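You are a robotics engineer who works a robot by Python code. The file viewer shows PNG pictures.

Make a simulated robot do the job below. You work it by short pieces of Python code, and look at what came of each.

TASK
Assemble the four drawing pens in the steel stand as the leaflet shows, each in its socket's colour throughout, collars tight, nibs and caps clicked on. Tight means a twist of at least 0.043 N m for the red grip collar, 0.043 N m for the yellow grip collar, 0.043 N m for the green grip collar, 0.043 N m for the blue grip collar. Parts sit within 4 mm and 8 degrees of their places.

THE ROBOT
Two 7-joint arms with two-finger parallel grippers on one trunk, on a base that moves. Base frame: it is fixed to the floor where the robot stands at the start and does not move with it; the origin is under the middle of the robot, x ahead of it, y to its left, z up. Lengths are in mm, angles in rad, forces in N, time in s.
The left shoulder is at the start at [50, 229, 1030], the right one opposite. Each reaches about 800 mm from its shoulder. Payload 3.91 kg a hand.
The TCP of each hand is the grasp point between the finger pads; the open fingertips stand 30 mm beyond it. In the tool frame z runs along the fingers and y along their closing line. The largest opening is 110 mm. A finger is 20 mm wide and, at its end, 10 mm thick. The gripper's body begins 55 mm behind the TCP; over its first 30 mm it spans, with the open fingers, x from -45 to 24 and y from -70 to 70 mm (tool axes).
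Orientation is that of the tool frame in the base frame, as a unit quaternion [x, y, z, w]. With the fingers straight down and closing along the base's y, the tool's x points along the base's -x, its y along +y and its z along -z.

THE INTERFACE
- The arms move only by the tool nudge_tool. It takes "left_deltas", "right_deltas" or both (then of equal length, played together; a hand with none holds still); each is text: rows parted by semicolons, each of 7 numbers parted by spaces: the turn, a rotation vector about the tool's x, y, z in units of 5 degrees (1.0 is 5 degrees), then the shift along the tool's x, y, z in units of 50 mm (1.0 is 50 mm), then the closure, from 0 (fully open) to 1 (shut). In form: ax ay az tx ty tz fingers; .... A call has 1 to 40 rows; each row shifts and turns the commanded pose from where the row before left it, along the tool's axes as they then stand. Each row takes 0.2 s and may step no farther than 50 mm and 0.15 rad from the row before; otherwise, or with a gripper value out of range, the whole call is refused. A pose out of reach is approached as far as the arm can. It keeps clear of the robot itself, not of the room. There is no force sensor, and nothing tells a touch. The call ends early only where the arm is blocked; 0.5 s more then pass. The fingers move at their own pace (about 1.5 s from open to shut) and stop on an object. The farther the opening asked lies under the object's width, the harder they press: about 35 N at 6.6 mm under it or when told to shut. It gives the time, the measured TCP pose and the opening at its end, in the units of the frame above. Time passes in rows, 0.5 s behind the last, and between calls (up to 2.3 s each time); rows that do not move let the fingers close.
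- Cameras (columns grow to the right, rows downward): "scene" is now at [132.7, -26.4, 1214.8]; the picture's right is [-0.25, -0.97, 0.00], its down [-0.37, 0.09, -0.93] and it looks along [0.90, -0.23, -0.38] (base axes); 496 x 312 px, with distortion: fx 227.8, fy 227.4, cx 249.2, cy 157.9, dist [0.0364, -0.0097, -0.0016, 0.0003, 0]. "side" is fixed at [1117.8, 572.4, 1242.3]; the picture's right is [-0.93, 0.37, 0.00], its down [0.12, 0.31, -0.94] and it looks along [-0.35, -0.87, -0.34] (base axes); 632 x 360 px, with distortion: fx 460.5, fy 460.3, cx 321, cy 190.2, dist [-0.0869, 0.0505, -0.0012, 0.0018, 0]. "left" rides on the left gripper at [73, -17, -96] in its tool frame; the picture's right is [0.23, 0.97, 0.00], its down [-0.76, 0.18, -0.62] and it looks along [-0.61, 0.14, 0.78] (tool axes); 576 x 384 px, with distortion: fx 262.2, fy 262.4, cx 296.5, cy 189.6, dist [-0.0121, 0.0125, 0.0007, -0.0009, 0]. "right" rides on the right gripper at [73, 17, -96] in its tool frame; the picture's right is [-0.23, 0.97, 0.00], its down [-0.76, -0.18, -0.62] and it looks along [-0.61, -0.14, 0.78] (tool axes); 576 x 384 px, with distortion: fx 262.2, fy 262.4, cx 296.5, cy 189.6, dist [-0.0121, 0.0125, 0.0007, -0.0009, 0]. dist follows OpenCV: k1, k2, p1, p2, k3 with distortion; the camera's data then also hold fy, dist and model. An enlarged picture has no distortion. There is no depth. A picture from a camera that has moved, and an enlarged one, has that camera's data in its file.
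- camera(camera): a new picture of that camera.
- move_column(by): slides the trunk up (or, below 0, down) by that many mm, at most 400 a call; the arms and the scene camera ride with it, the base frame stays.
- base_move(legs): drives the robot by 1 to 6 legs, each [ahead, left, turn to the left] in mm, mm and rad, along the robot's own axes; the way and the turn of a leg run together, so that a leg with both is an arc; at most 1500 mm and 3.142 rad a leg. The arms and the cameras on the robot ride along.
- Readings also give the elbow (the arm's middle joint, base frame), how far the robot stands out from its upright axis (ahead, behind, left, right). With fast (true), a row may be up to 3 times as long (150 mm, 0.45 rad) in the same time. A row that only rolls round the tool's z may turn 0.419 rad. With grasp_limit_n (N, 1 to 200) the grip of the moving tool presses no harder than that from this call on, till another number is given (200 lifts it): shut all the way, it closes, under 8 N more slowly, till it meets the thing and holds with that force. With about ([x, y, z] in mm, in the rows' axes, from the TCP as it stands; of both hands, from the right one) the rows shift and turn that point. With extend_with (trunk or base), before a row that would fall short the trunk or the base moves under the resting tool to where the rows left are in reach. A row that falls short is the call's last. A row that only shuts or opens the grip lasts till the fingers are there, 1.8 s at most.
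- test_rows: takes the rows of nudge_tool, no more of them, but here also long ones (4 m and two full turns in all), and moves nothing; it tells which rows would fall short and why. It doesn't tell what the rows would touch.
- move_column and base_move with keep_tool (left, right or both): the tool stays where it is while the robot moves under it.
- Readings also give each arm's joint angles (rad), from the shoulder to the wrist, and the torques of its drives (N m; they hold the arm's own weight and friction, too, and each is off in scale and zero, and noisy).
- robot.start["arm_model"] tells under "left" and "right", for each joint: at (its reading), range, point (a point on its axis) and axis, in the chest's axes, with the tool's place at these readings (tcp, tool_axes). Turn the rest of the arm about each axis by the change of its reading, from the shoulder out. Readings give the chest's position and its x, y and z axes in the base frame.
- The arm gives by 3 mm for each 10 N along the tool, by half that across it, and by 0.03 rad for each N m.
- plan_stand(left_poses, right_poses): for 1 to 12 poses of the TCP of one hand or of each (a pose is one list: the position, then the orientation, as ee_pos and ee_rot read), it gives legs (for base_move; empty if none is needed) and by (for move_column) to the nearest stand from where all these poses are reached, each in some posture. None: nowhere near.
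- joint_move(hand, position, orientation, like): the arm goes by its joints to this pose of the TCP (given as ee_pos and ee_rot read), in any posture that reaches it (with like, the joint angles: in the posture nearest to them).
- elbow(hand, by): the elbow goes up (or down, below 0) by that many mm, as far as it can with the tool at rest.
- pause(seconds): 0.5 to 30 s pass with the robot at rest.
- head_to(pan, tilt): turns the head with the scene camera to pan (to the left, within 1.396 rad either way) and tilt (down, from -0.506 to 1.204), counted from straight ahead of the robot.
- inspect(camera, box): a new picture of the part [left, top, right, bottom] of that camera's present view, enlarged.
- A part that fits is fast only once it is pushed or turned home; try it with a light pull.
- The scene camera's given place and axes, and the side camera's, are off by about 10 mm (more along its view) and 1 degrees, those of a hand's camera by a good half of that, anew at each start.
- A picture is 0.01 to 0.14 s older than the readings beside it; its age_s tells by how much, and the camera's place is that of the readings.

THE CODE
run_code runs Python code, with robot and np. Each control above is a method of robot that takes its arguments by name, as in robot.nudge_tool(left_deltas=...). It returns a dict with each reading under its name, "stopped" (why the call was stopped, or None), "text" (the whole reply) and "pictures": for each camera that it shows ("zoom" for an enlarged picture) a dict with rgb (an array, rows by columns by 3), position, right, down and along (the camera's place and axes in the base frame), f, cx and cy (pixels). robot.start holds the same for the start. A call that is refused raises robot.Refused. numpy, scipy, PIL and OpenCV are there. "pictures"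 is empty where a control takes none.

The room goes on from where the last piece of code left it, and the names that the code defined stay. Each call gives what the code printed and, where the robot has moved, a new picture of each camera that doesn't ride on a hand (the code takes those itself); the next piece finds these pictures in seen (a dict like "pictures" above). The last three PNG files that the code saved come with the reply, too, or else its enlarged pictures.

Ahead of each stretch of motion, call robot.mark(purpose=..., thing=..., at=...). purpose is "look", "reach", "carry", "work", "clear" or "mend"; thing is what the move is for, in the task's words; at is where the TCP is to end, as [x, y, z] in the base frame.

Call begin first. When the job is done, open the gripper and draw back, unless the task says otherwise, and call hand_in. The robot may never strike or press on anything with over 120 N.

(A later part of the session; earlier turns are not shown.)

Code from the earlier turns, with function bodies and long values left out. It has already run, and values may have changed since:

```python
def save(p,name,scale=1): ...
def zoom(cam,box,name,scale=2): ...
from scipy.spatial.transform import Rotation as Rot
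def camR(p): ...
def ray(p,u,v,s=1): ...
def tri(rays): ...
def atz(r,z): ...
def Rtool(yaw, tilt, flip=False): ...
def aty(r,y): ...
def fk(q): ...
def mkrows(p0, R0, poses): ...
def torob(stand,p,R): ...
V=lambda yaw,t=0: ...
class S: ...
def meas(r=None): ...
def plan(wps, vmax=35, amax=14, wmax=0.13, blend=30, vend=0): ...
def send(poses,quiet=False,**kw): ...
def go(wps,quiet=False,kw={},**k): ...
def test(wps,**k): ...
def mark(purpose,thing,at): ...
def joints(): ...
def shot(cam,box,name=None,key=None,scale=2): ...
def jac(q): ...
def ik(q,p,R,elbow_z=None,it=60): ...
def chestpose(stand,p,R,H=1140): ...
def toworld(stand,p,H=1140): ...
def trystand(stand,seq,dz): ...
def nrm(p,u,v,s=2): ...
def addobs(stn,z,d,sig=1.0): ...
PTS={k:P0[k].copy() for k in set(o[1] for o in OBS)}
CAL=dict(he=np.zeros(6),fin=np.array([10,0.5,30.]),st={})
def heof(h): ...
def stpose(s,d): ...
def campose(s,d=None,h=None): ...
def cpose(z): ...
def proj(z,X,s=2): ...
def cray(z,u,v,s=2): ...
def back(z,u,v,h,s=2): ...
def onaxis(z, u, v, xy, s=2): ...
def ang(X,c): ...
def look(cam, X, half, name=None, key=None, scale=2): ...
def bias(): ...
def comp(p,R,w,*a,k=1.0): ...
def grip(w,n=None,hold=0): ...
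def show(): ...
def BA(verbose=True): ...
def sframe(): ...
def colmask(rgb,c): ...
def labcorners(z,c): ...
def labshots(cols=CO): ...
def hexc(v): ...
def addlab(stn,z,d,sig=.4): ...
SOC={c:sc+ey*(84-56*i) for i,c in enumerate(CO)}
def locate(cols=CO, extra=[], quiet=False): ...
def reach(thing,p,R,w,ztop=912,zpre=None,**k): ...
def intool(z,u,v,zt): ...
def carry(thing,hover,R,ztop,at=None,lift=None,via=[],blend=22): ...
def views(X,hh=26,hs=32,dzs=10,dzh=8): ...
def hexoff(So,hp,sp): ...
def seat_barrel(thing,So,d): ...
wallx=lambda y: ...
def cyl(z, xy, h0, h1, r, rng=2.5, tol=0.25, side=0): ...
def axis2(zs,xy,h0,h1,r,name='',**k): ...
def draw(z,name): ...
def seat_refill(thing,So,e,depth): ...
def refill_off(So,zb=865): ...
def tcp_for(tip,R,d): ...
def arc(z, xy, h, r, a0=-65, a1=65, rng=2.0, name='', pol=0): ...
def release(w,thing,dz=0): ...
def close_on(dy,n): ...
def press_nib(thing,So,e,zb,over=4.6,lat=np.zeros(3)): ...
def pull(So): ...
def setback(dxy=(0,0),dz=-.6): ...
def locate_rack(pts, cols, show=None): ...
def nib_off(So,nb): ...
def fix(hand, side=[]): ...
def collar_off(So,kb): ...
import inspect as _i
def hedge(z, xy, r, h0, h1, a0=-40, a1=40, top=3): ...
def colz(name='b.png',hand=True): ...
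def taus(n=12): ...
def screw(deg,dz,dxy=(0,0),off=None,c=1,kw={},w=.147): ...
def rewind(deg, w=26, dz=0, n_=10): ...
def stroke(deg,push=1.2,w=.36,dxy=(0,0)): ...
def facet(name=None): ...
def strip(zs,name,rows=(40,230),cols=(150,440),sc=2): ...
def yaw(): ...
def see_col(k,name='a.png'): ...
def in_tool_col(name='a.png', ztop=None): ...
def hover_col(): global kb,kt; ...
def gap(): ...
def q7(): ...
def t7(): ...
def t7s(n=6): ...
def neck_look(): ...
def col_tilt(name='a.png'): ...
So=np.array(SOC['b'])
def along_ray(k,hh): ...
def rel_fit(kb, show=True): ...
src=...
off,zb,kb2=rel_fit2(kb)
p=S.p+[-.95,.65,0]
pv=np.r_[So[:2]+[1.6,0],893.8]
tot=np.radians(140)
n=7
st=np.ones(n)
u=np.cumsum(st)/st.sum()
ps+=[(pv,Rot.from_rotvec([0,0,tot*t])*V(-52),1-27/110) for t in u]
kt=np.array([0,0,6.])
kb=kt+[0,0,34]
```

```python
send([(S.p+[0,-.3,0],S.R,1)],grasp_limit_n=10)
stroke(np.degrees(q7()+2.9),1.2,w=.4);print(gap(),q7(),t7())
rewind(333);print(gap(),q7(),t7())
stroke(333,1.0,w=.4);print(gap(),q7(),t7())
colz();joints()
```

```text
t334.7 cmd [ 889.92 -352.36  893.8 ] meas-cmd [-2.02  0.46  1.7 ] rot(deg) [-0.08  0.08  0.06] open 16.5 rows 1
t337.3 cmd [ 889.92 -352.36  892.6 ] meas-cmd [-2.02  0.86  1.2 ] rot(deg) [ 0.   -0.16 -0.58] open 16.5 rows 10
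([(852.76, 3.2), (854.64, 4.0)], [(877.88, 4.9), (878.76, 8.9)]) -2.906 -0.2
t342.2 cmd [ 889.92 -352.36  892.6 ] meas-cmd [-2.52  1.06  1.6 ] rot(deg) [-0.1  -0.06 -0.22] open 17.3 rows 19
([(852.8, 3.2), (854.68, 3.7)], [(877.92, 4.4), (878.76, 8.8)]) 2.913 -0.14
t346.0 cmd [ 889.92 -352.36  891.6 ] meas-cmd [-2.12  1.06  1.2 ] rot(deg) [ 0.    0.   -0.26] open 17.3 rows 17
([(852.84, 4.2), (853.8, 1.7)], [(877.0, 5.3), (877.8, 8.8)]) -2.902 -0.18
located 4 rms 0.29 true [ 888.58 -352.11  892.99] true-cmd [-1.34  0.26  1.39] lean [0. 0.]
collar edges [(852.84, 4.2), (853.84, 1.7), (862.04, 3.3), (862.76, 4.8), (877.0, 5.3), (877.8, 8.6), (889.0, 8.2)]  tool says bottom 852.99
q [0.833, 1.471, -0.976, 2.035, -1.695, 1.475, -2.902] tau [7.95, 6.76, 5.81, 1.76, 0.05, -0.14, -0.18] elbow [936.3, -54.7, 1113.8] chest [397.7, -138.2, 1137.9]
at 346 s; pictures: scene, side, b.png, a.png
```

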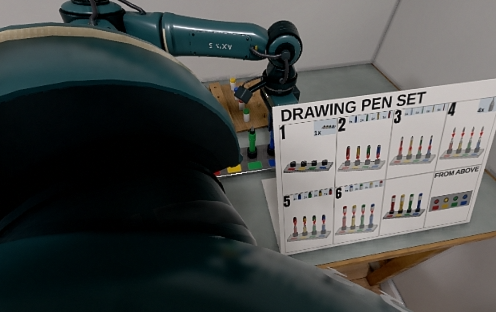

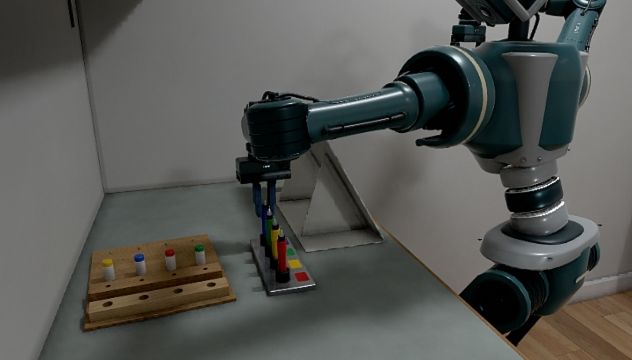

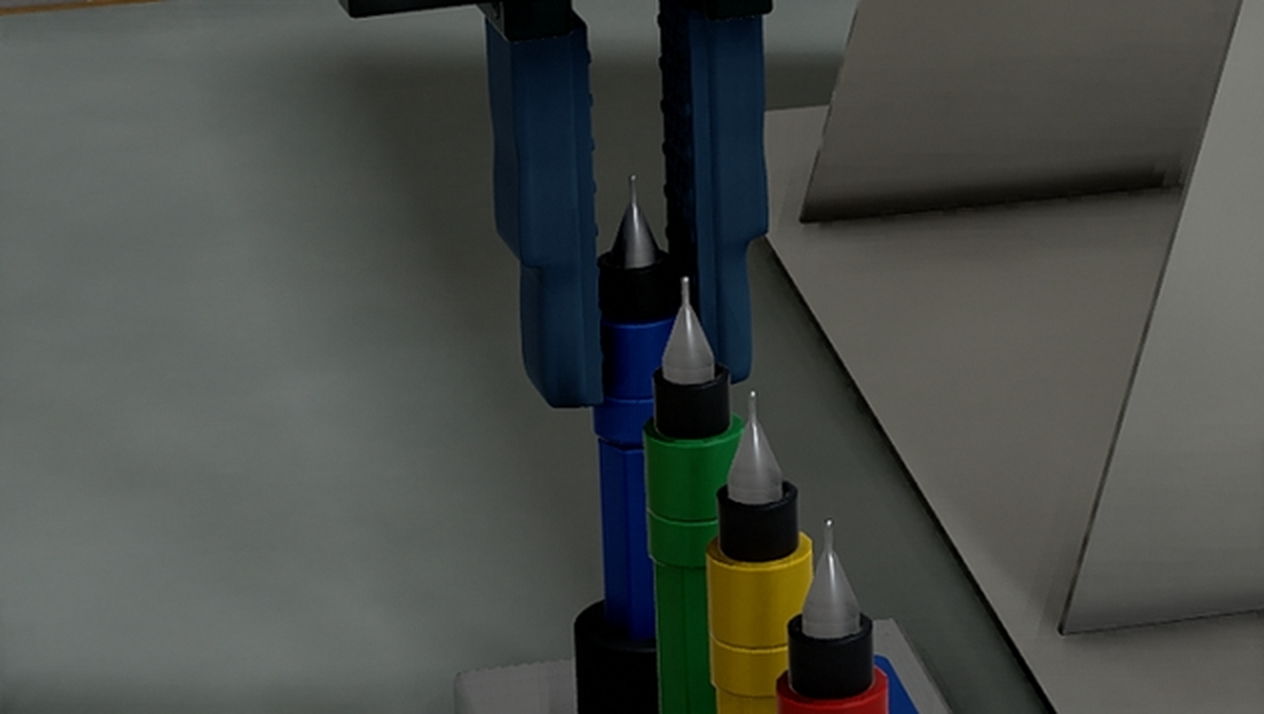

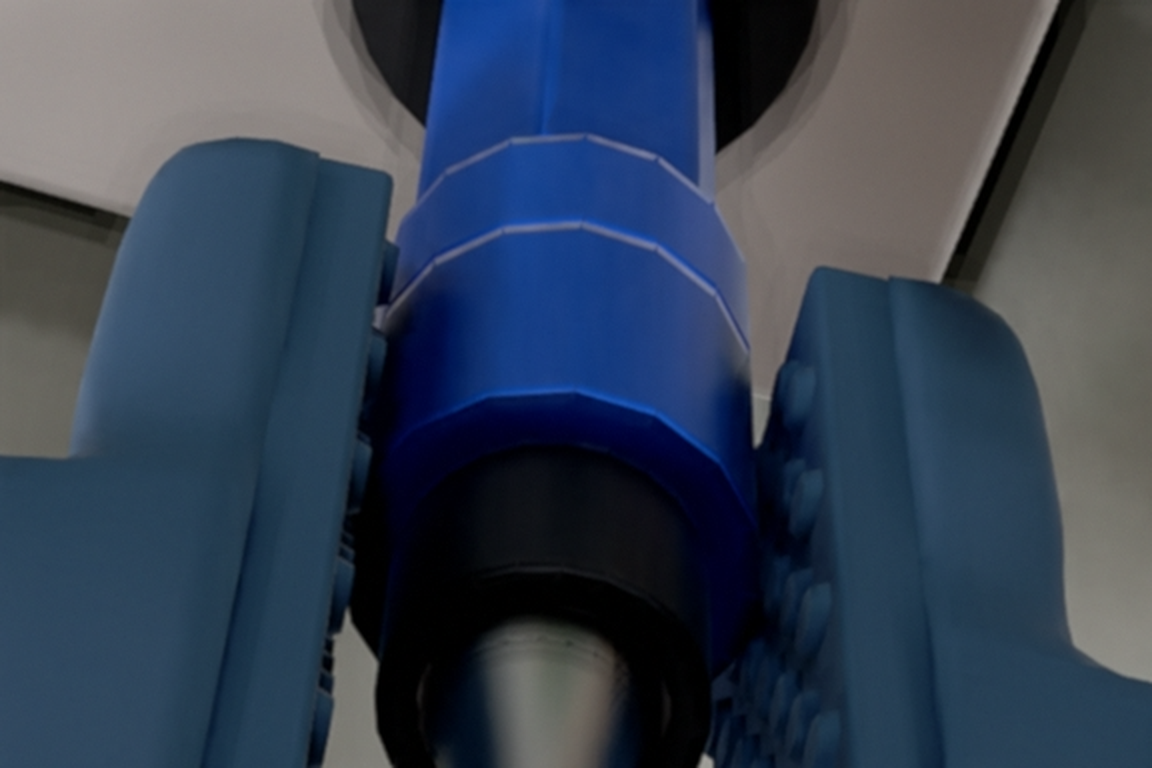

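```python
rewind(333);print(gap(),q7(),t7())
stroke(333,1.1,w=.4);print(gap(),q7(),t7())
rewind(310,n_=16);F=[facet()];print(gap(),q7(),t7())
stroke(276,.9,w=.36);F.append(facet());print(gap(),q7(),t7())
stroke(34,0,w=.2);F.append(facet());print(gap(),q7(),t7())
strip(F,'c.png');colz(hand=False);joints()
```

```text
t351.1 cmd [ 889.92 -352.36  891.6 ] meas-cmd [-2.32 -0.44  0.6 ] rot(deg) [-0.04 -0.16 -0.06] open 17.4 rows 19
([(851.88, 1.9), (852.76, 4.4)], [(877.04, 5.2), (877.84, 9.8)]) 2.915 -0.16
t354.9 cmd [ 889.92 -352.36  890.5 ] meas-cmd [-1.92  0.16  0.2 ] rot(deg) [-0.08 -0.08 -0.42] open 16.9 rows 17
([(852.68, 1.5), (854.28, 1.8)], [(875.84, 5.1), (876.6, 8.3)]) -2.904 -0.12
t359.9 cmd [ 889.92 -352.36  890.5 ] meas-cmd [-2.02  0.16  0.1 ] rot(deg) [-0.11 -0.04 -0.36] open 17.1 rows 18
([(852.76, 1.6), (854.28, 1.4)], [(876.08, 2.4), (876.84, 5.3)]) 2.506 -0.13
t363.8 cmd [ 889.92 -352.36  889.6 ] meas-cmd [-0.52  0.46  1.3 ] rot(deg) [-0.2   0.11 -0.1 ] open 16.0 rows 16
([(852.68, 1.1), (854.24, 1.5)], [(875.52, 2.6), (876.32, 2.8)]) -2.307 -0.26
t365.0 cmd [ 889.92 -352.36  889.6 ] meas-cmd [-0.82  0.46  1.2 ] rot(deg) [-0.08  0.08 -0.1 ] open 16.7 rows 4
([(852.68, 1.4), (854.24, 1.5)], [(875.44, 5.3), (876.24, 9.4)]) -2.901 -0.21
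located 4 rms 0.44 true [ 888.64 -352.13  890.94] true-cmd [-1.29  0.24  1.34] lean [-0.09 -0.07]
collar edges [(860.48, 3.6), (861.2, 5.2), (861.88, 1.6), (875.44, 5.4), (876.28, 9.4), (887.4, 7.6), (889.8, 3.2)]  tool says bottom 850.94
q [0.813, 1.466, -0.962, 2.032, -1.7, 1.473, -2.901] tau [8.07, 6.76, 5.52, 1.99, 0.02, -0.08, -0.21] elbow [937.7, -58.0, 1114.7] chest [398.1, -139.1, 1138.4]
at 365 s; pictures: scene, side, c.png, b.png
```

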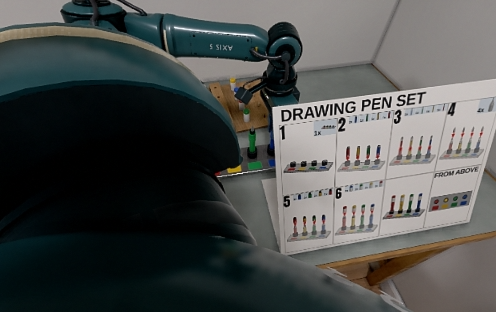

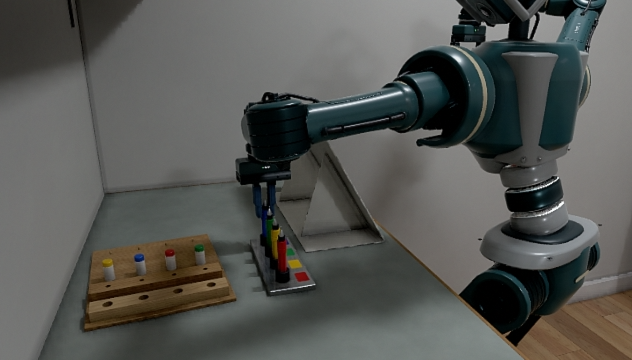

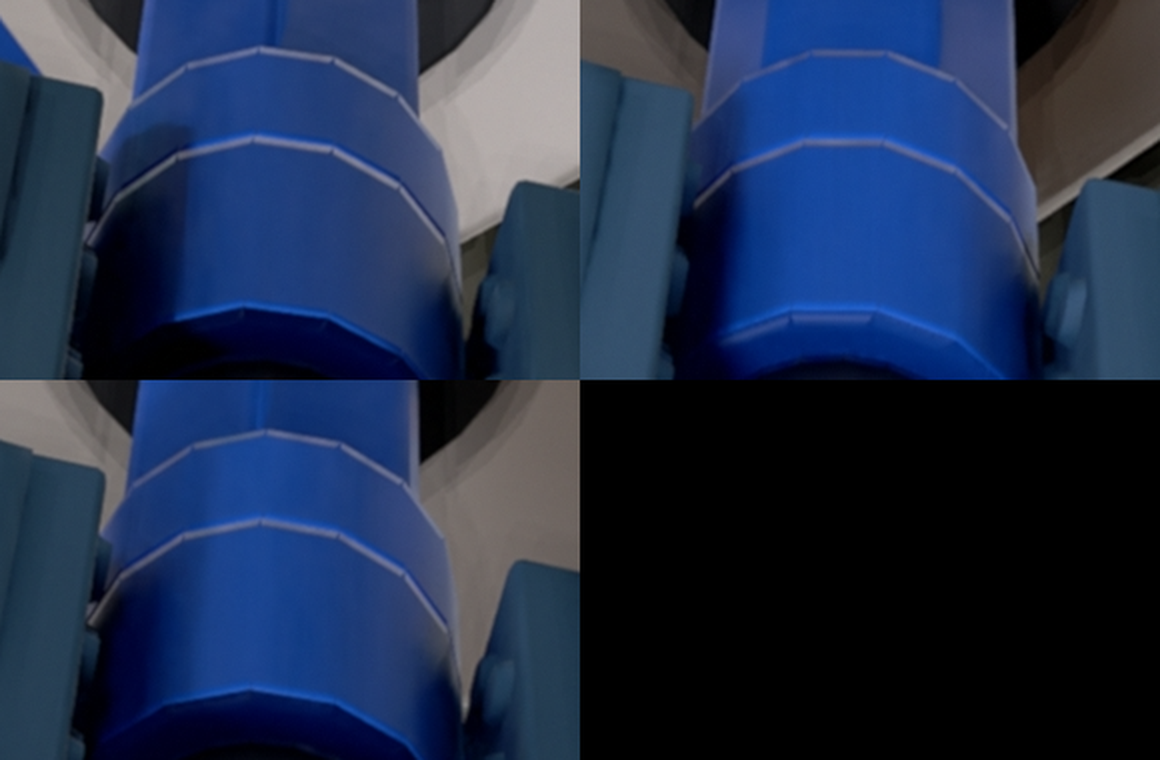

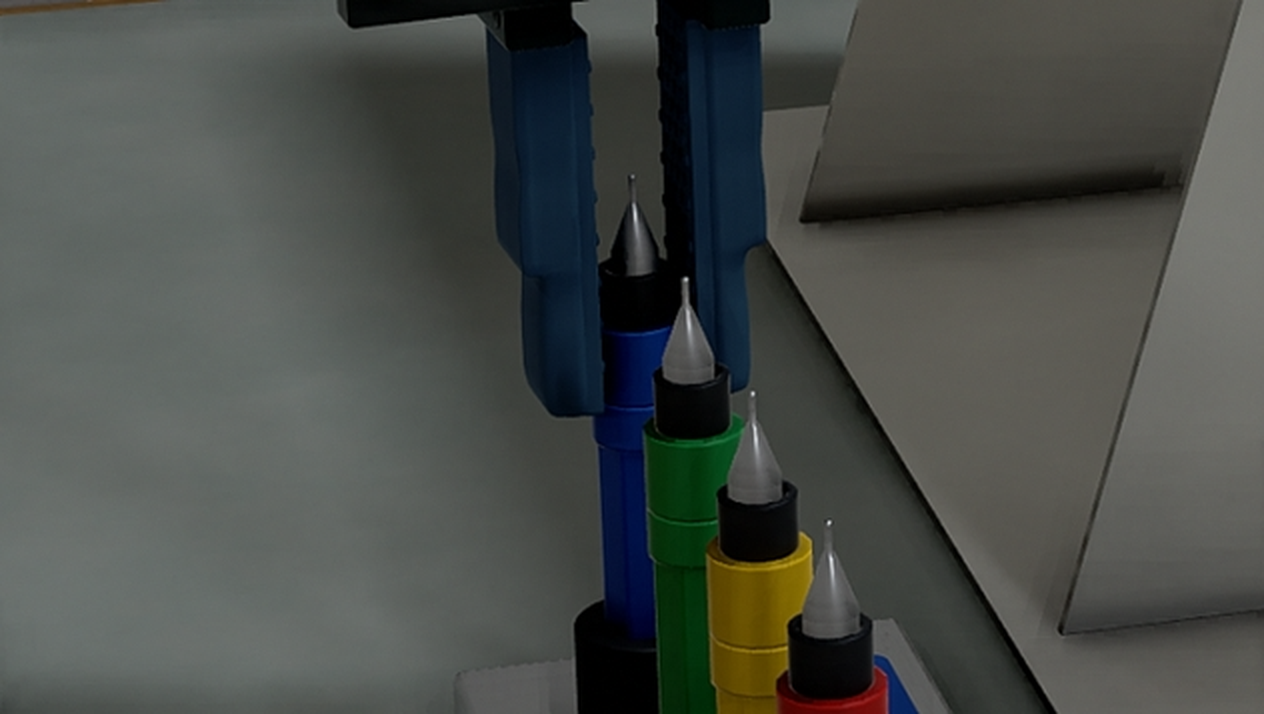

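```python
print(yaw())
P=np.array(PTS['cap_b'][:2])
wps=[(np.r_[S.p[:2],950],V(-68),29,20),(np.r_[P+[1.5,1],935],V(-18),29,30),(np.r_[P+[1.5,1],876],V(-18),29,14)]
t=test(wps+[(np.r_[P+[3,1],832],V(-18),29,14)],blend=18,wmax=.145);print(t);assert 'every row' in t
release(29,'blue grip collar')
mark('reach','blue cap',np.r_[P,834])
go(wps,blend=18,wmax=.145)
def see_cap(k,name='a.png'):
    z=look('left',PTS[k]-[0,0,14],30)
    c=arc(z,PTS[k],827.0,9.25,110,250,rng=3.5,name=k+' top far rim')
    c1=arc(z,c,817.4,9.5,-50,50,rng=2.5,name=' band near rim')
    c2=arc(z,c,788.2,9.5,-50,50,rng=2.5,name=' foot near rim')
    n=cyl(z,c,795,815,9.5,tol=.3);print('lateral',n[4],'r',n[2])
    draw(z,name);p,R=meas();print('cap minus measured tcp',c-p[:2],c1-p[:2],c2-p[:2],'meas-cmd',p-S.p)
    return z
z=see_cap('cap_b');joints()
S.s=look('side',PTS['cap_b']+[0,0,-5],20,'b.png')
print(hedge(S.s,PTS['cap_b'],9.5,786,830,top=6))
zf=shot('left',None,'c.png');
```

```text
-88.92936713639821
every row is in reach
t369.5 cmd [1162.07 -312.04  876.  ] meas-cmd [-2.07 -0.86  0.5 ] rot(deg) [ 0.11 -0.02 -0.19] open 28.9 rows 18
cap_b top far rim arc-ref [-0.4   0.49] edge 10.5
 band near rim arc-ref [ 0.59 -0.09] edge 21.7
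 foot near rim arc-ref [-0.05  0.03] edge 6.3
lateral 2.220446049250313e-15 r 9.540332572644004
cap minus measured tcp [0.17 0.34] [0.76 0.26] [0.12 0.37] meas-cmd [-2.07 -0.86  0.5 ]
q [0.988, 1.264, -0.941, 0.86, -1.744, 1.517, -2.663] tau [10.11, 8.34, 4.08, 2.12, 0.1, -0.2, -0.15] elbow [936.1, -116.7, 1087.7] chest [397.3, -138.2, 1136.9]
[(787.92, 3.2), (788.68, 2.8), (818.12, 4.2), (818.96, 16.8), (827.44, 2.5), (829.12, 3.0)]
at 370 s; pictures: scene, side, a.png, b.png, c.png
```

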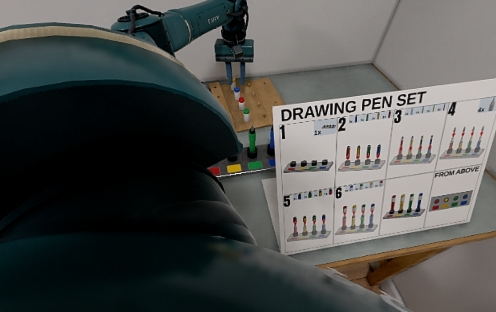

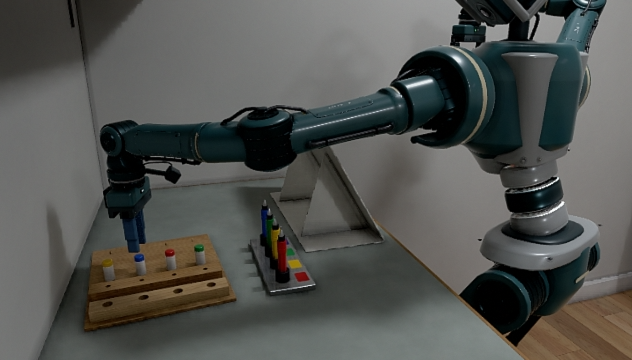

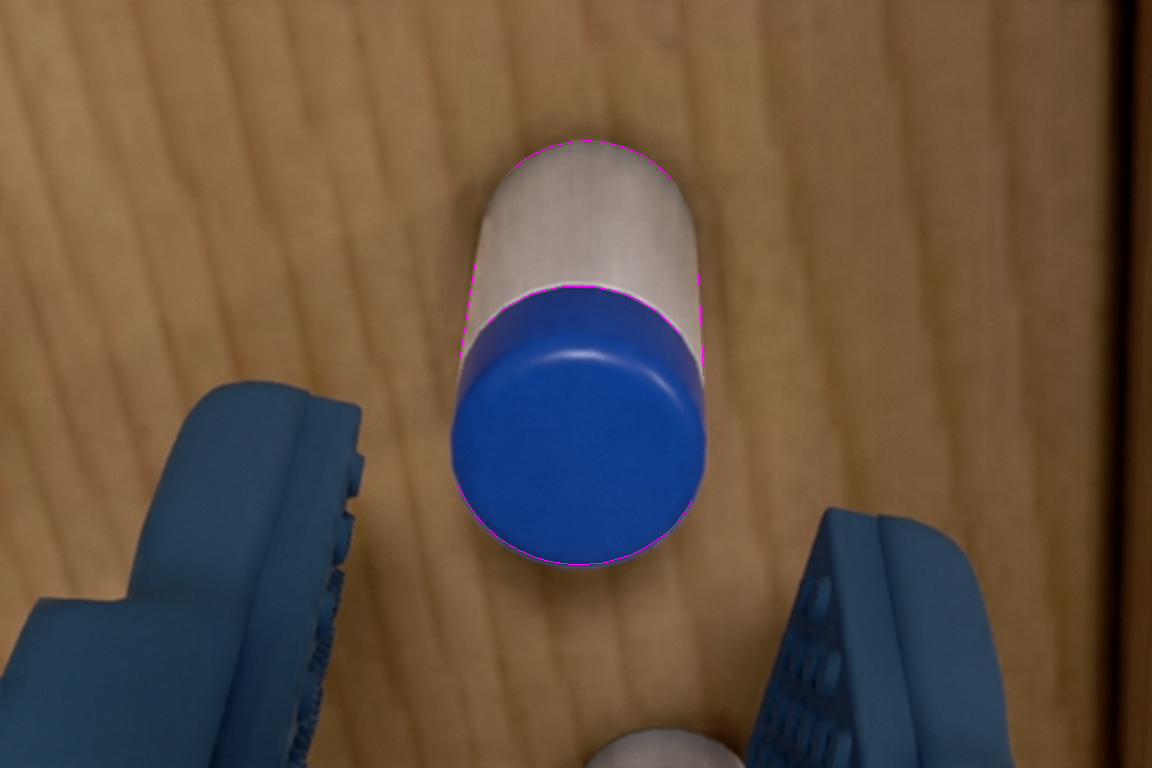

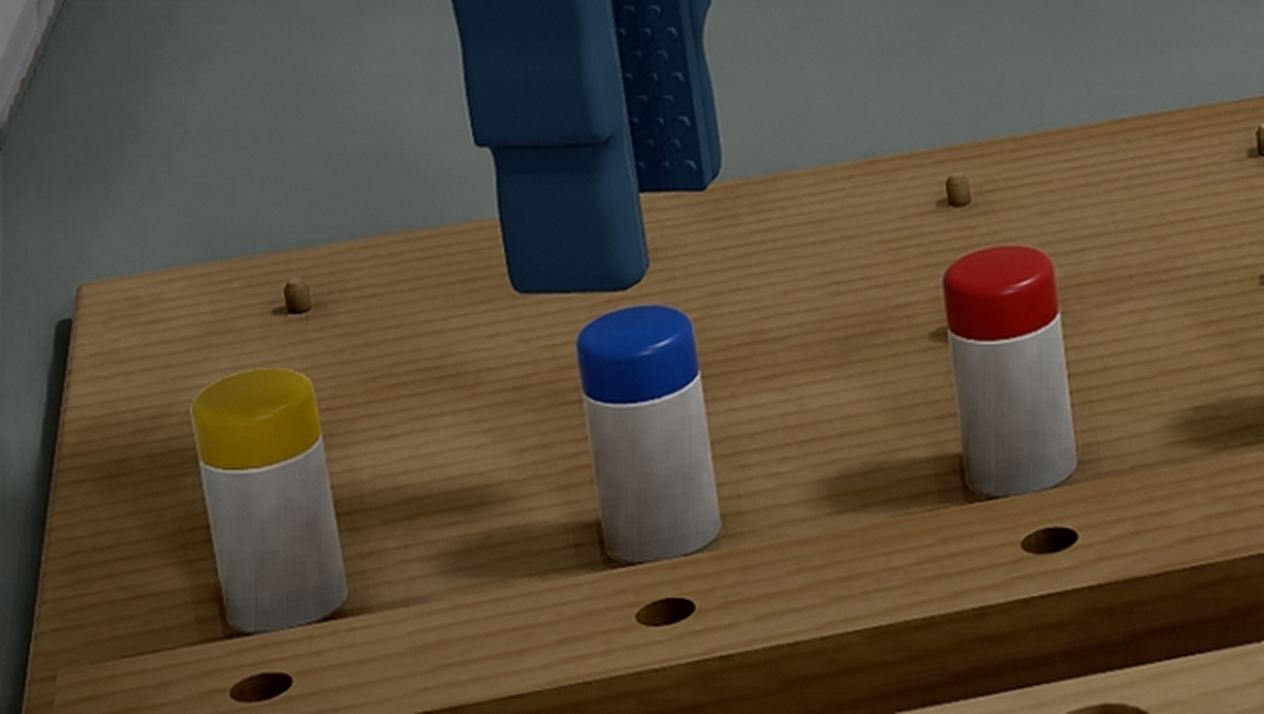

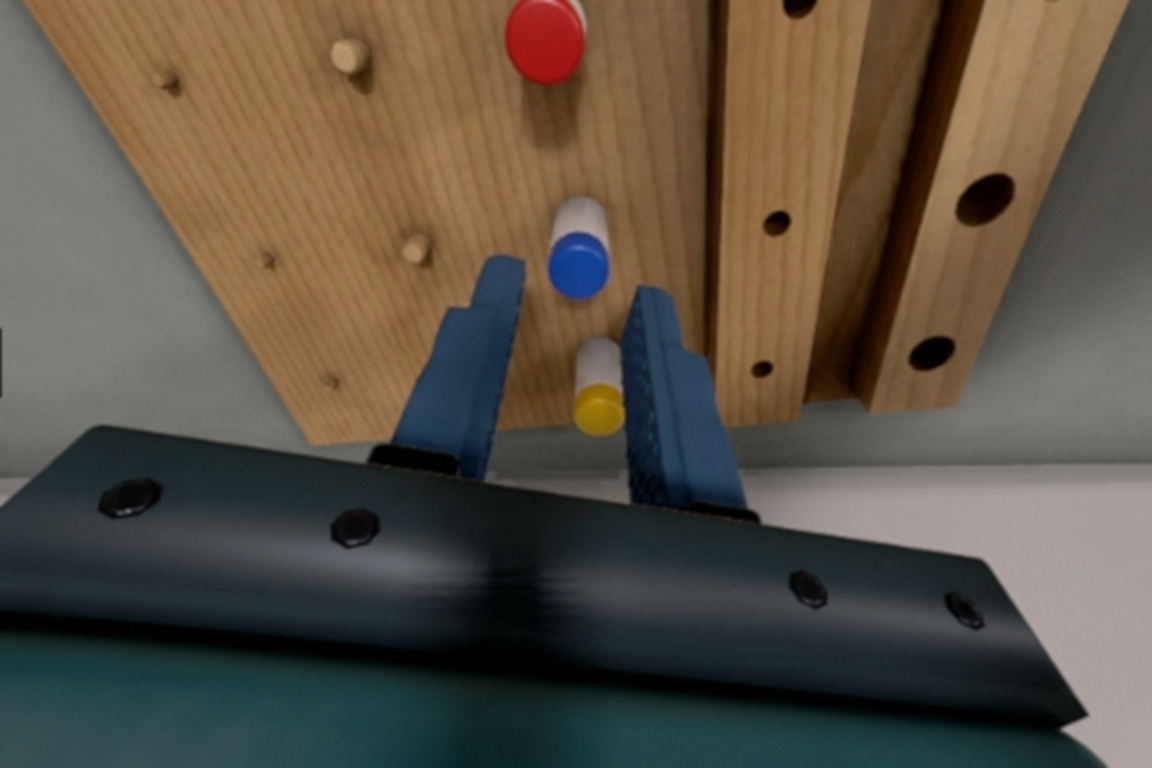

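```python
p=np.r_[S.p[:2]+[.2,.35],832.]
go([(p+[0,0,30],S.R,29,11),(p,S.R,29,11)],amax=6,blend=8)
def cap_tool(k,name='a.png'):
    p,R=meas();X=np.r_[PTS[k][:2],806.];z=look('left',X,24)
    c1=arc(z,X,818.7,9.5,-50,50,rng=3,name=' band near rim')
    c2=arc(z,X,787.9,9.5,-45,45,rng=3,name=' foot near rim')
    draw(z,name);t,Rc=heof(CAL['he']);up=S.R.inv().apply([0,0,1.]);out=[]
    for cc,hh in ((c1,818.7),(c2,787.7)):
        k_=R.inv().apply(np.r_[cc,hh]-p);d=k_-t;k2=t+d*((hh-S.p[2])-up@t)/(up@d);out.append(.5*(k_+k2));print('in tool',k_,'at commanded height',k2)
    return out
k0=cap_tool('cap_b');joints()
```

```text
t371.0 cmd [1162.27 -311.69  832.  ] meas-cmd [-1.07 -1.91  1.2 ] rot(deg) [ 0.11 -0.02 -0.19] open 28.9 rows 6
 band near rim arc-ref [ 0.78 -0.94] edge 28.6
 foot near rim arc-ref [ 0.78 -0.97] edge 7.5
in tool [-0.26 -0.34 14.5 ] at commanded height [ 0.53 -0.47 13.3 ]
in tool [-0.28 -0.43 45.5 ] at commanded height [ 0.34 -0.53 44.3 ]
q [0.916, 1.216, -0.953, 0.794, -1.719, 1.421, -2.691] tau [10.1, 9.57, 3.76, 2.2, 0.14, -0.2, -0.13] elbow [935.6, -122.7, 1073.0] chest [397.3, -138.2, 1136.9]
at 371 s; pictures: scene, side, a.png
```

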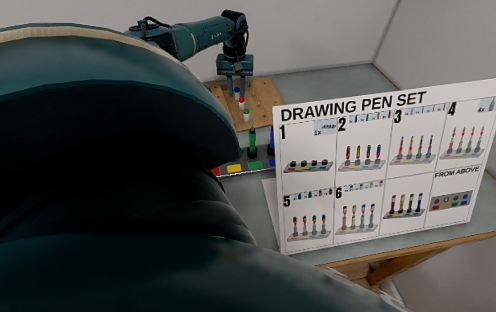

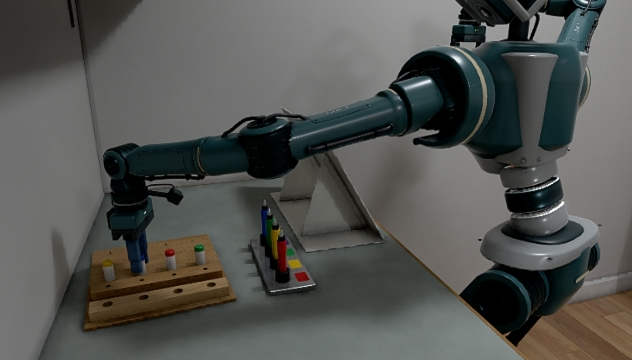

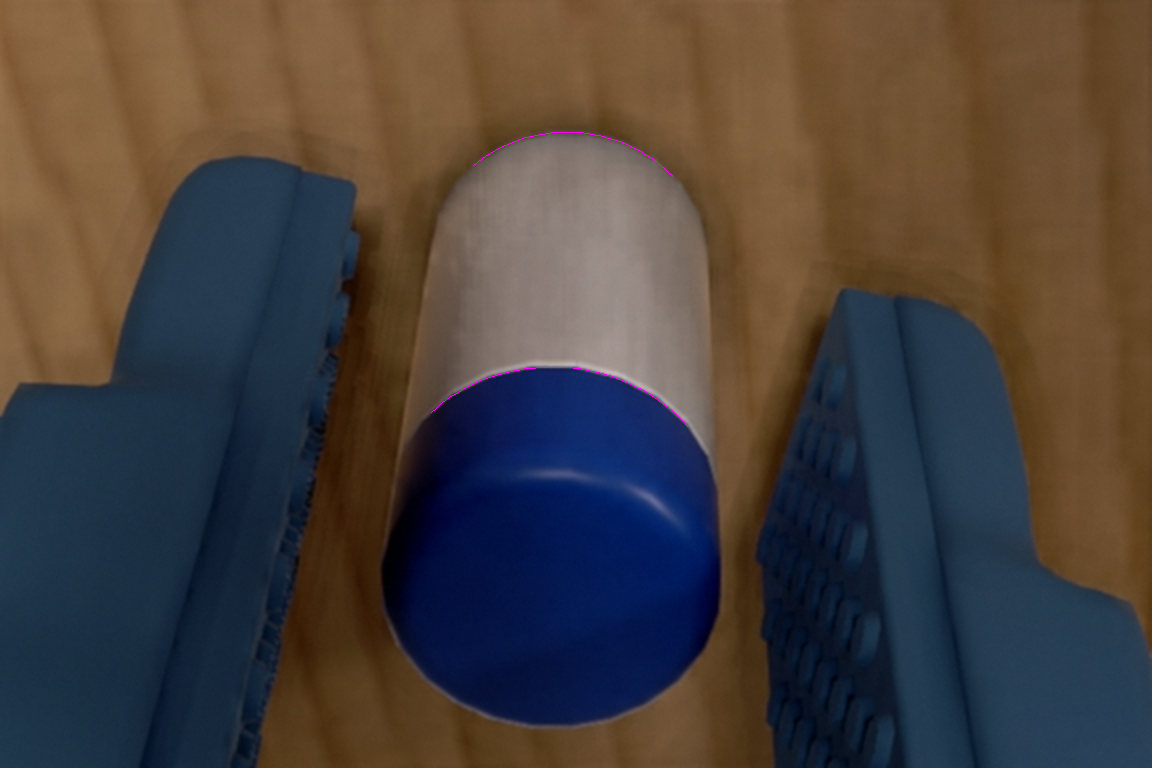

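```python
close_on(-.45,30)
k0=cap_tool('cap_b','c.png');kb=k0[1]*[1,0,1];print(kb)
So=np.array(SOC['b']);Rp=V(-48)
hov=np.r_[So[:2]+[1.4,-.1],909]-Rp.apply(kb)
mark('carry','blue cap',hov-[0,0,33])
wps=[(np.r_[S.p[:2],855],S.R,0,8),(np.r_[S.p[:2],905],S.R,0,20),(np.r_[.5*(S.p[:2]+hov[:2]),970],V(-32),0,28),(np.r_[hov[:2],970],Rp,0,28),(hov,Rp,0,10)]
t=test(wps+[(hov-[0,0,40],Rp,0,10)],blend=25);print(t);assert 'every row' in t
go(wps,blend=25)
def cap_fit(kb,hs=(877.5,884),draws=True,sside=0):
    # cap's mouth against the collar's black spigot, by sideways offsets in both cameras
    locate();X=S.tp+S.tR.apply(kb)
    zc=look('left',np.r_[So[:2],.5*(X[2]+880)],max(17,.45*(X[2]-880)+14));zc['pose']=S.cam
    zs=look('side',np.r_[So[:2],.5*(X[2]+880)],12);S.h,S.s=zc,zs
    a=arc(zc,So,875.7,8.9,-60,60,name='collar shoulder',rng=2.5)
    b=arc(zc,X,X[2]+.1,9.5,-55,55,name='cap mouth',rng=1.5)
    ns=cyl(zs,So,hs[0],hs[1],6.85,tol=.1 if sside==0 else .01,rng=1.5,side=sside);cs=cyl(zs,X,X[2]+1,X[2]+6,9.5,tol=.1 if sside==0 else .01,rng=1.5,side=sside)
    e=hedge(zs,X,9.5,X[2]-3,X[2]+3,top=2)
    C,_=cpose(zc);d=So[:2]-C[:2];d/=np.linalg.norm(d);nh=np.array([d[1],-d[0]])
    lh=nh@(b-a);ls=cs[1]-ns[1]+(ns[0]-cs[0])@So[:2]
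    sol=np.linalg.solve(np.array([nh,ns[0]]),[lh,ls])
    print('tool bottom',X-np.r_[So[:2],0],'side bottom',e,'| spigot side lateral %.2f'%ns[4])
    print('hand rim-rim',b-a,'lateral hand %.2f side %.2f'%(lh,ls),'nh',nh,'-> cap minus spigot',sol)
    if draws: draw(zc,'a.png');draw(zs,'b.png')
    return sol,b-a,X
sol,ba,X=cap_fit(kb,sside=-1);joints()
```

```text
t372.1 cmd [1162.13 -312.12  832.  ] meas-cmd [-2.83 -1.18  0.8 ] rot(deg) [ 0.13  0.1  -0.3 ] open 17.5 rows 2
 band near rim arc-ref [-1.29 -0.29] edge 27.2
 foot near rim arc-ref [-1.27 -0.29] edge 7.4
in tool [-0.02 -0.06 14.1 ] at commanded height [ 0.51 -0.15 13.3 ]
in tool [-0.11 -0.11 45.1 ] at commanded height [ 0.3  -0.17 44.3 ]
[ 0.1 -0.  44.7]
every row is in reach
t376.2 cmd [ 889.78 -352.24  953.7 ] meas-cmd [-1.28  0.64  1.9 ] rot(deg) [-0.06  0.15 -0.16] open 17.5 rows 19
located 5 rms 0.40 true [ 888.42 -351.61  954.42] true-cmd [-1.36  0.63  0.72] lean [-0.15 -0.05]
collar shoulder arc-ref [ 1.25 -1.86] edge 6.5
cap mouth arc-ref [-0.18 -0.01] edge 18.4
tool bottom [ -0.08   0.49 909.72] side bottom [(907.48, 0.4), (910.68, 6.0)] | spigot side lateral 0.42
hand rim-rim [-1.51  2.34] lateral hand -0.85 side -0.10 nh [-0.63 -0.77] -> cap minus spigot [0.31 0.84]
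q [0.932, 1.48, -0.874, 2.051, -1.59, 1.649, -2.183] tau [8.25, 6.71, 5.49, 1.29, 0.01, -0.22, -0.18] elbow [936.1, -54.8, 1118.4] chest [397.3, -138.2, 1136.9]
at 376 s; pictures: scene, side, c.png, a.png, b.png
```

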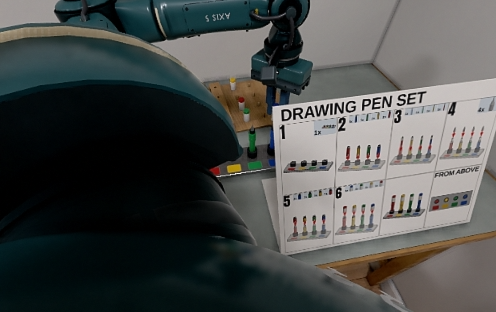

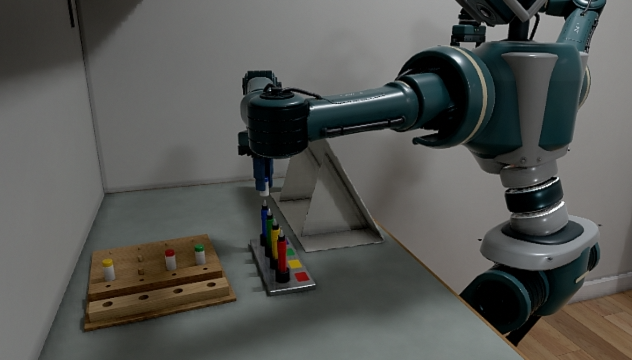

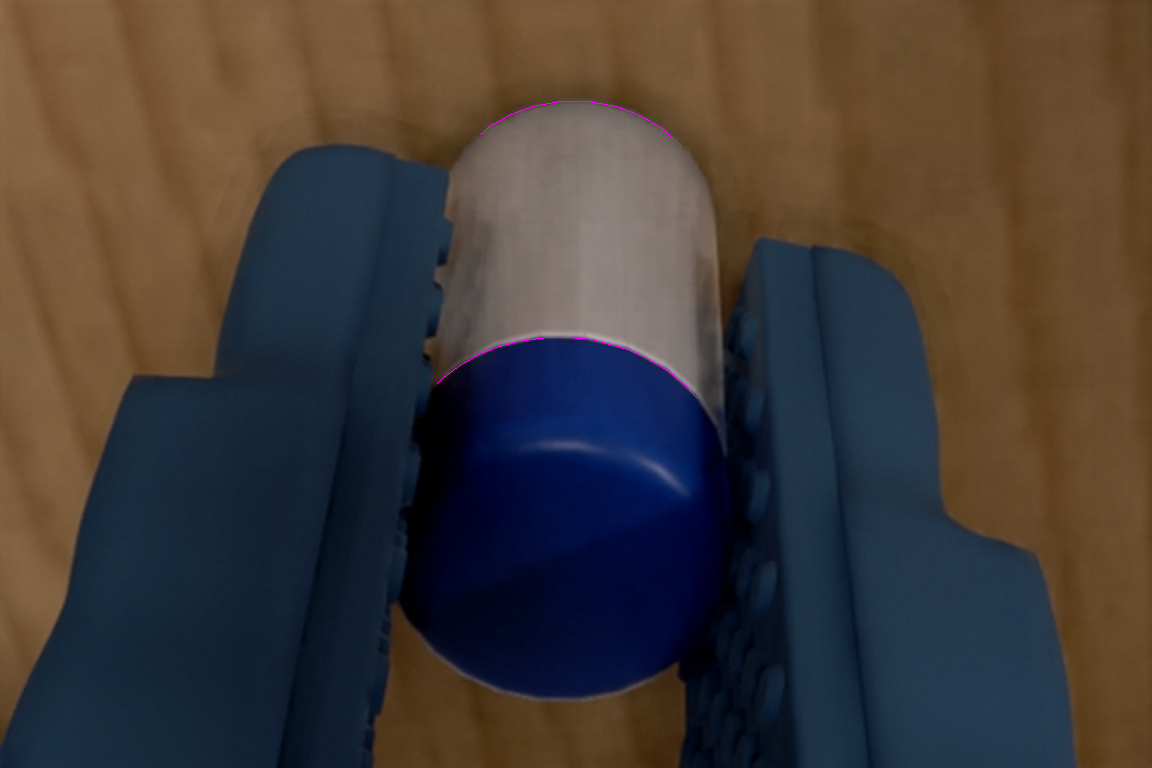

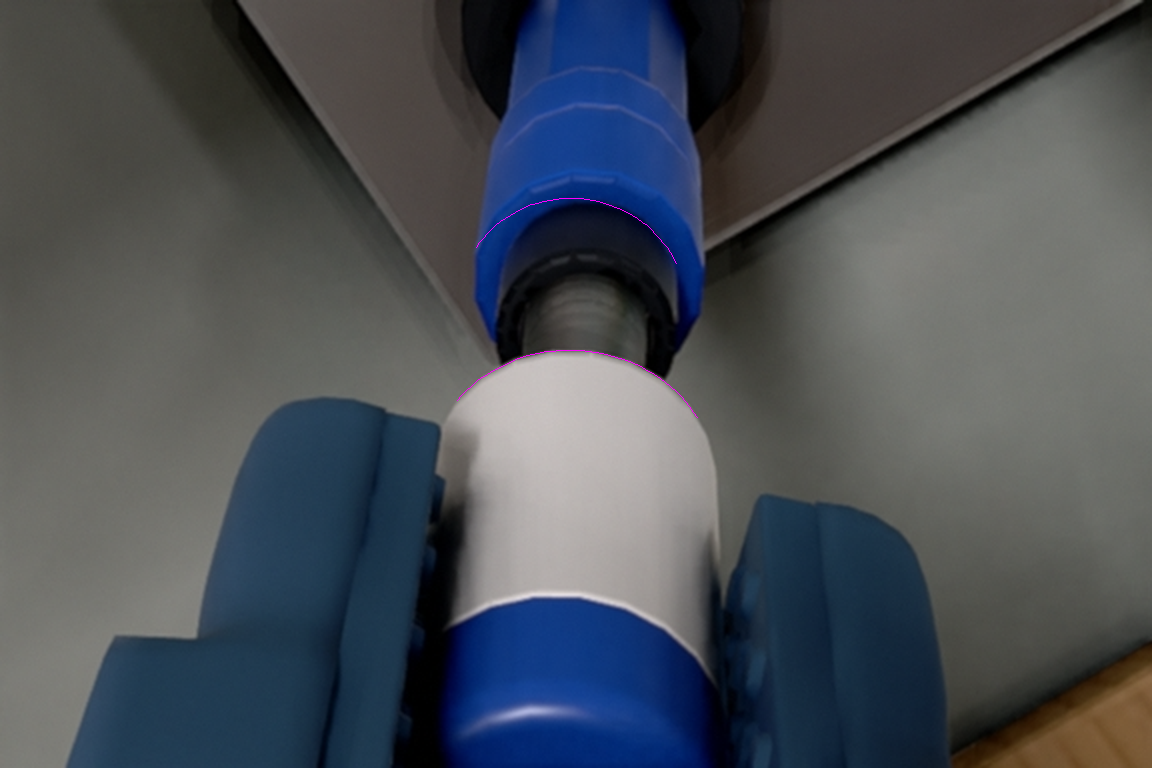

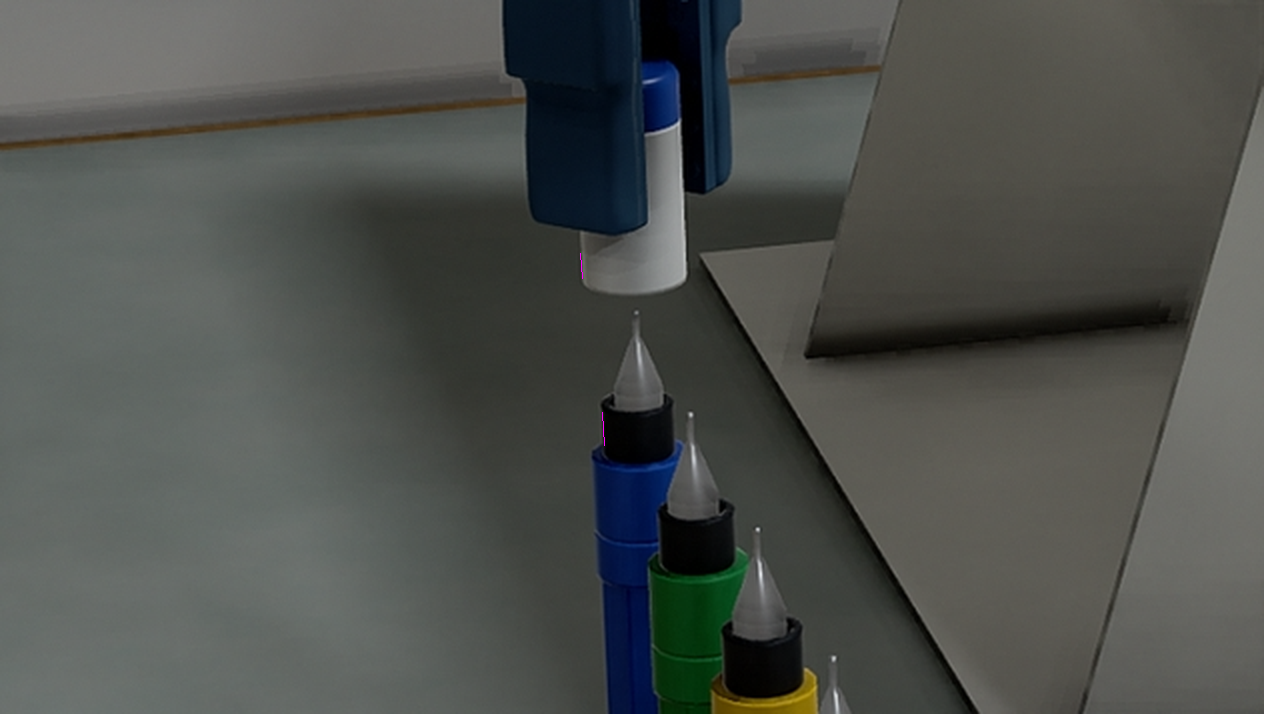

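```python
def cap_fit(kb,draws=True,sside=0):
    # cap's mouth against the collar's black spigot, by sideways offsets in both cameras
    locate();X=S.tp+S.tR.apply(kb)
    zc=look('left',np.r_[So[:2],.5*(X[2]+868)],max(17,.3*(X[2]-868)+12));zc['pose']=S.cam
    zs=look('side',np.r_[So[:2],.5*(X[2]+880)],12);S.h,S.s=zc,zs
    a=arc(zc,So,876.0,6.85,-50,50,name='spigot foot',rng=1.3)
    b=arc(zc,X,X[2]+.1,9.5,-55,55,name='cap mouth',rng=1.3)
    hb=cyl(zc,So,862,873,8.9,tol=.15,rng=1.5);hc=cyl(zc,X,X[2]+.5,X[2]+4,9.5,tol=.15,rng=1.5)
    tol=.15 if sside==0 else .01
    ns=cyl(zs,So,878,883,6.85,tol=tol,rng=1.5,side=sside);cs=cyl(zs,X,X[2]+1,X[2]+6,9.5,tol=tol,rng=1.5,side=sside)
    e=hedge(zs,X,9.5,X[2]-3,X[2]+3,top=1)
    nh=hb[0];lh=nh@(b-a);lh2=nh@(X[:2]+hc[0]*hc[4]-So[:2])-hb[4];ls=ns[0]@(X[:2]+cs[0]*cs[4]-So[:2])-ns[4]
    sol=np.linalg.solve(np.array([nh,ns[0]]),[.5*(lh+lh2),ls])
    print('tool bottom',X-np.r_[So[:2],0],'side bottom',e,'| pen laterals side %.2f hand %.2f'%(ns[4],hb[4]),'radii',ns[2],cs[2])
    print('hand rim-rim',b-a,'lateral hand %.2f / %.2f side %.2f'%(lh,lh2,ls),'nh',nh,'-> cap minus spigot',sol)
    if draws: draw(zc,'a.png');draw(zs,'b.png')
    return sol,b-a,e[0][0]
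kb=kb-[0,0,.7]
sol,ba,zb=cap_fit(kb)
```

```text
located 5 rms 0.39 true [ 888.42 -351.6   954.45] true-cmd [-1.37  0.63  0.75] lean [-0.15 -0.05]
spigot foot arc-ref [0.39 0.27] edge 12.7
cap mouth arc-ref [-0.43  0.18] edge 20.8
tool bottom [ -0.08   0.49 910.45] side bottom [(910.69, 5.9)] | pen laterals side -0.14 hand -0.40 radii 6.699996164621384 9.570003445994052
hand rim-rim [-0.91  0.4 ] lateral hand 0.27 / -0.05 side 0.54 nh [-0.63 -0.77] -> cap minus spigot [-0.49  0.26]
at 376 s; pictures: a.png, b.png
```

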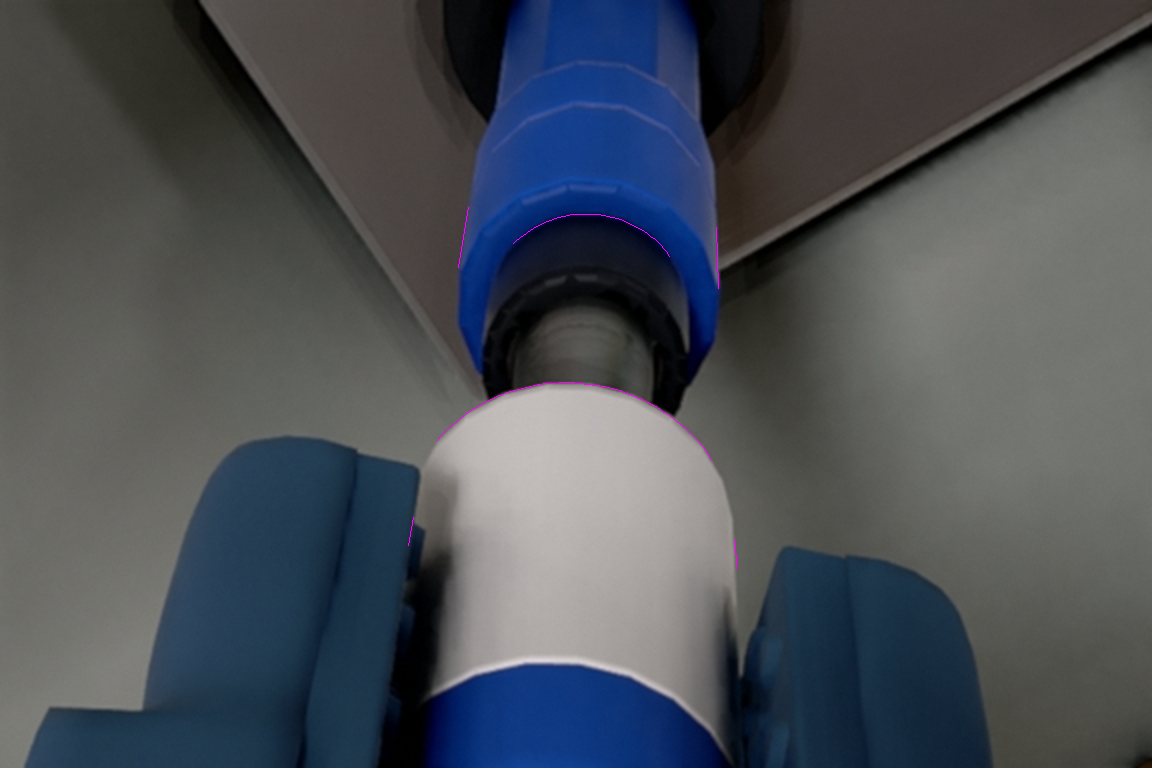

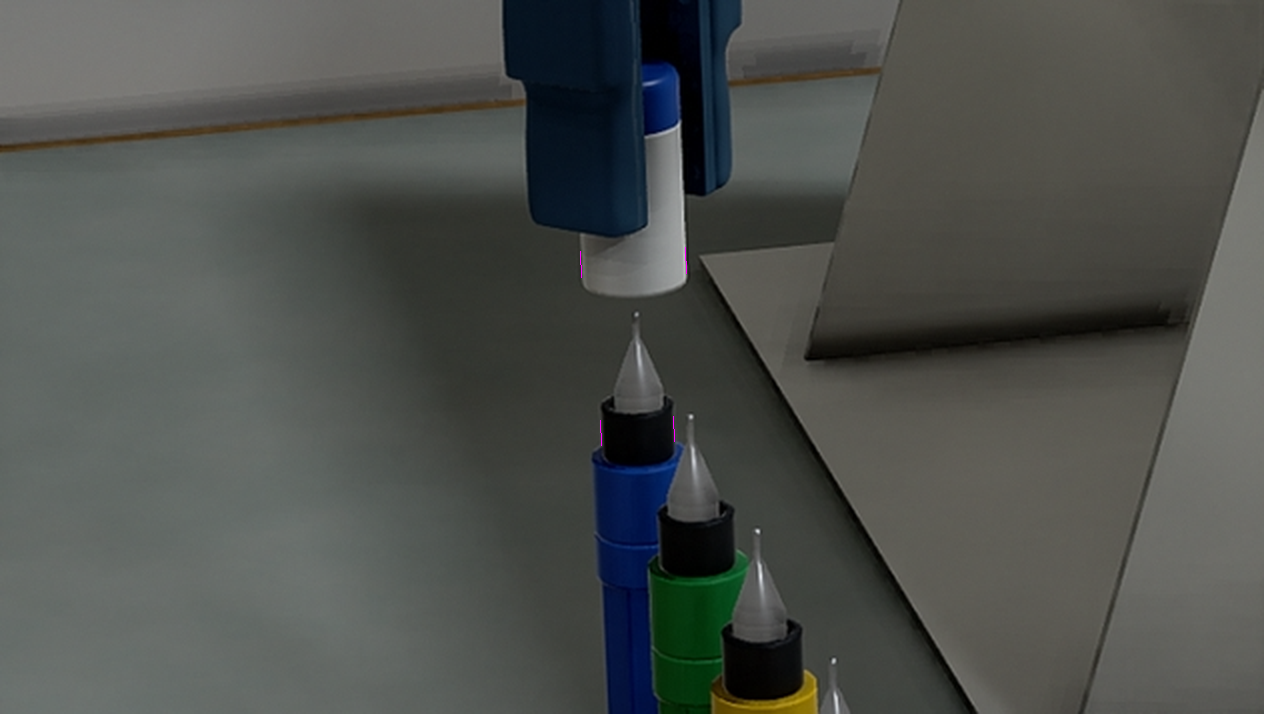

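```python
p=S.p+[.45,-.25,0]
go([(p+[0,0,-4],S.R,0,7),(p+[0,0,-(zb-888.3)],S.R,0,7)],amax=4,blend=2)
sol,ba,zb=cap_fit(kb);joints()
```

```text
t377.5 cmd [ 890.23 -352.49  931.31] meas-cmd [-3.73 -0.51  2.49] rot(deg) [-0.05 -0.1  -0.16] open 17.5 rows 5
located 5 rms 0.34 true [ 888.28 -352.91  932.63] true-cmd [-1.96 -0.42  1.32] lean [ 0.12 -0.04]
spigot foot arc-ref [0.09 0.14] edge 12.9
cap mouth arc-ref [-0.45  0.22] edge 39.7
tool bottom [ -0.02  -0.8  888.63] side bottom [(888.27, 14.3)] | pen laterals side -0.06 hand -0.18 radii 6.699996164621384 9.610005401098539
hand rim-rim [-0.56 -0.72] lateral hand 0.91 / 0.68 side -0.32 nh [-0.62 -0.79] -> cap minus spigot [ 0.06 -1.06]
q [0.89, 1.478, -0.904, 2.047, -1.628, 1.587, -2.185] tau [7.87, 7.0, 5.37, 1.44, 0.02, -0.24, -0.15] elbow [935.8, -55.7, 1119.6] chest [397.3, -138.2, 1136.9]
at 377 s; pictures: scene, side, a.png, b.png
```

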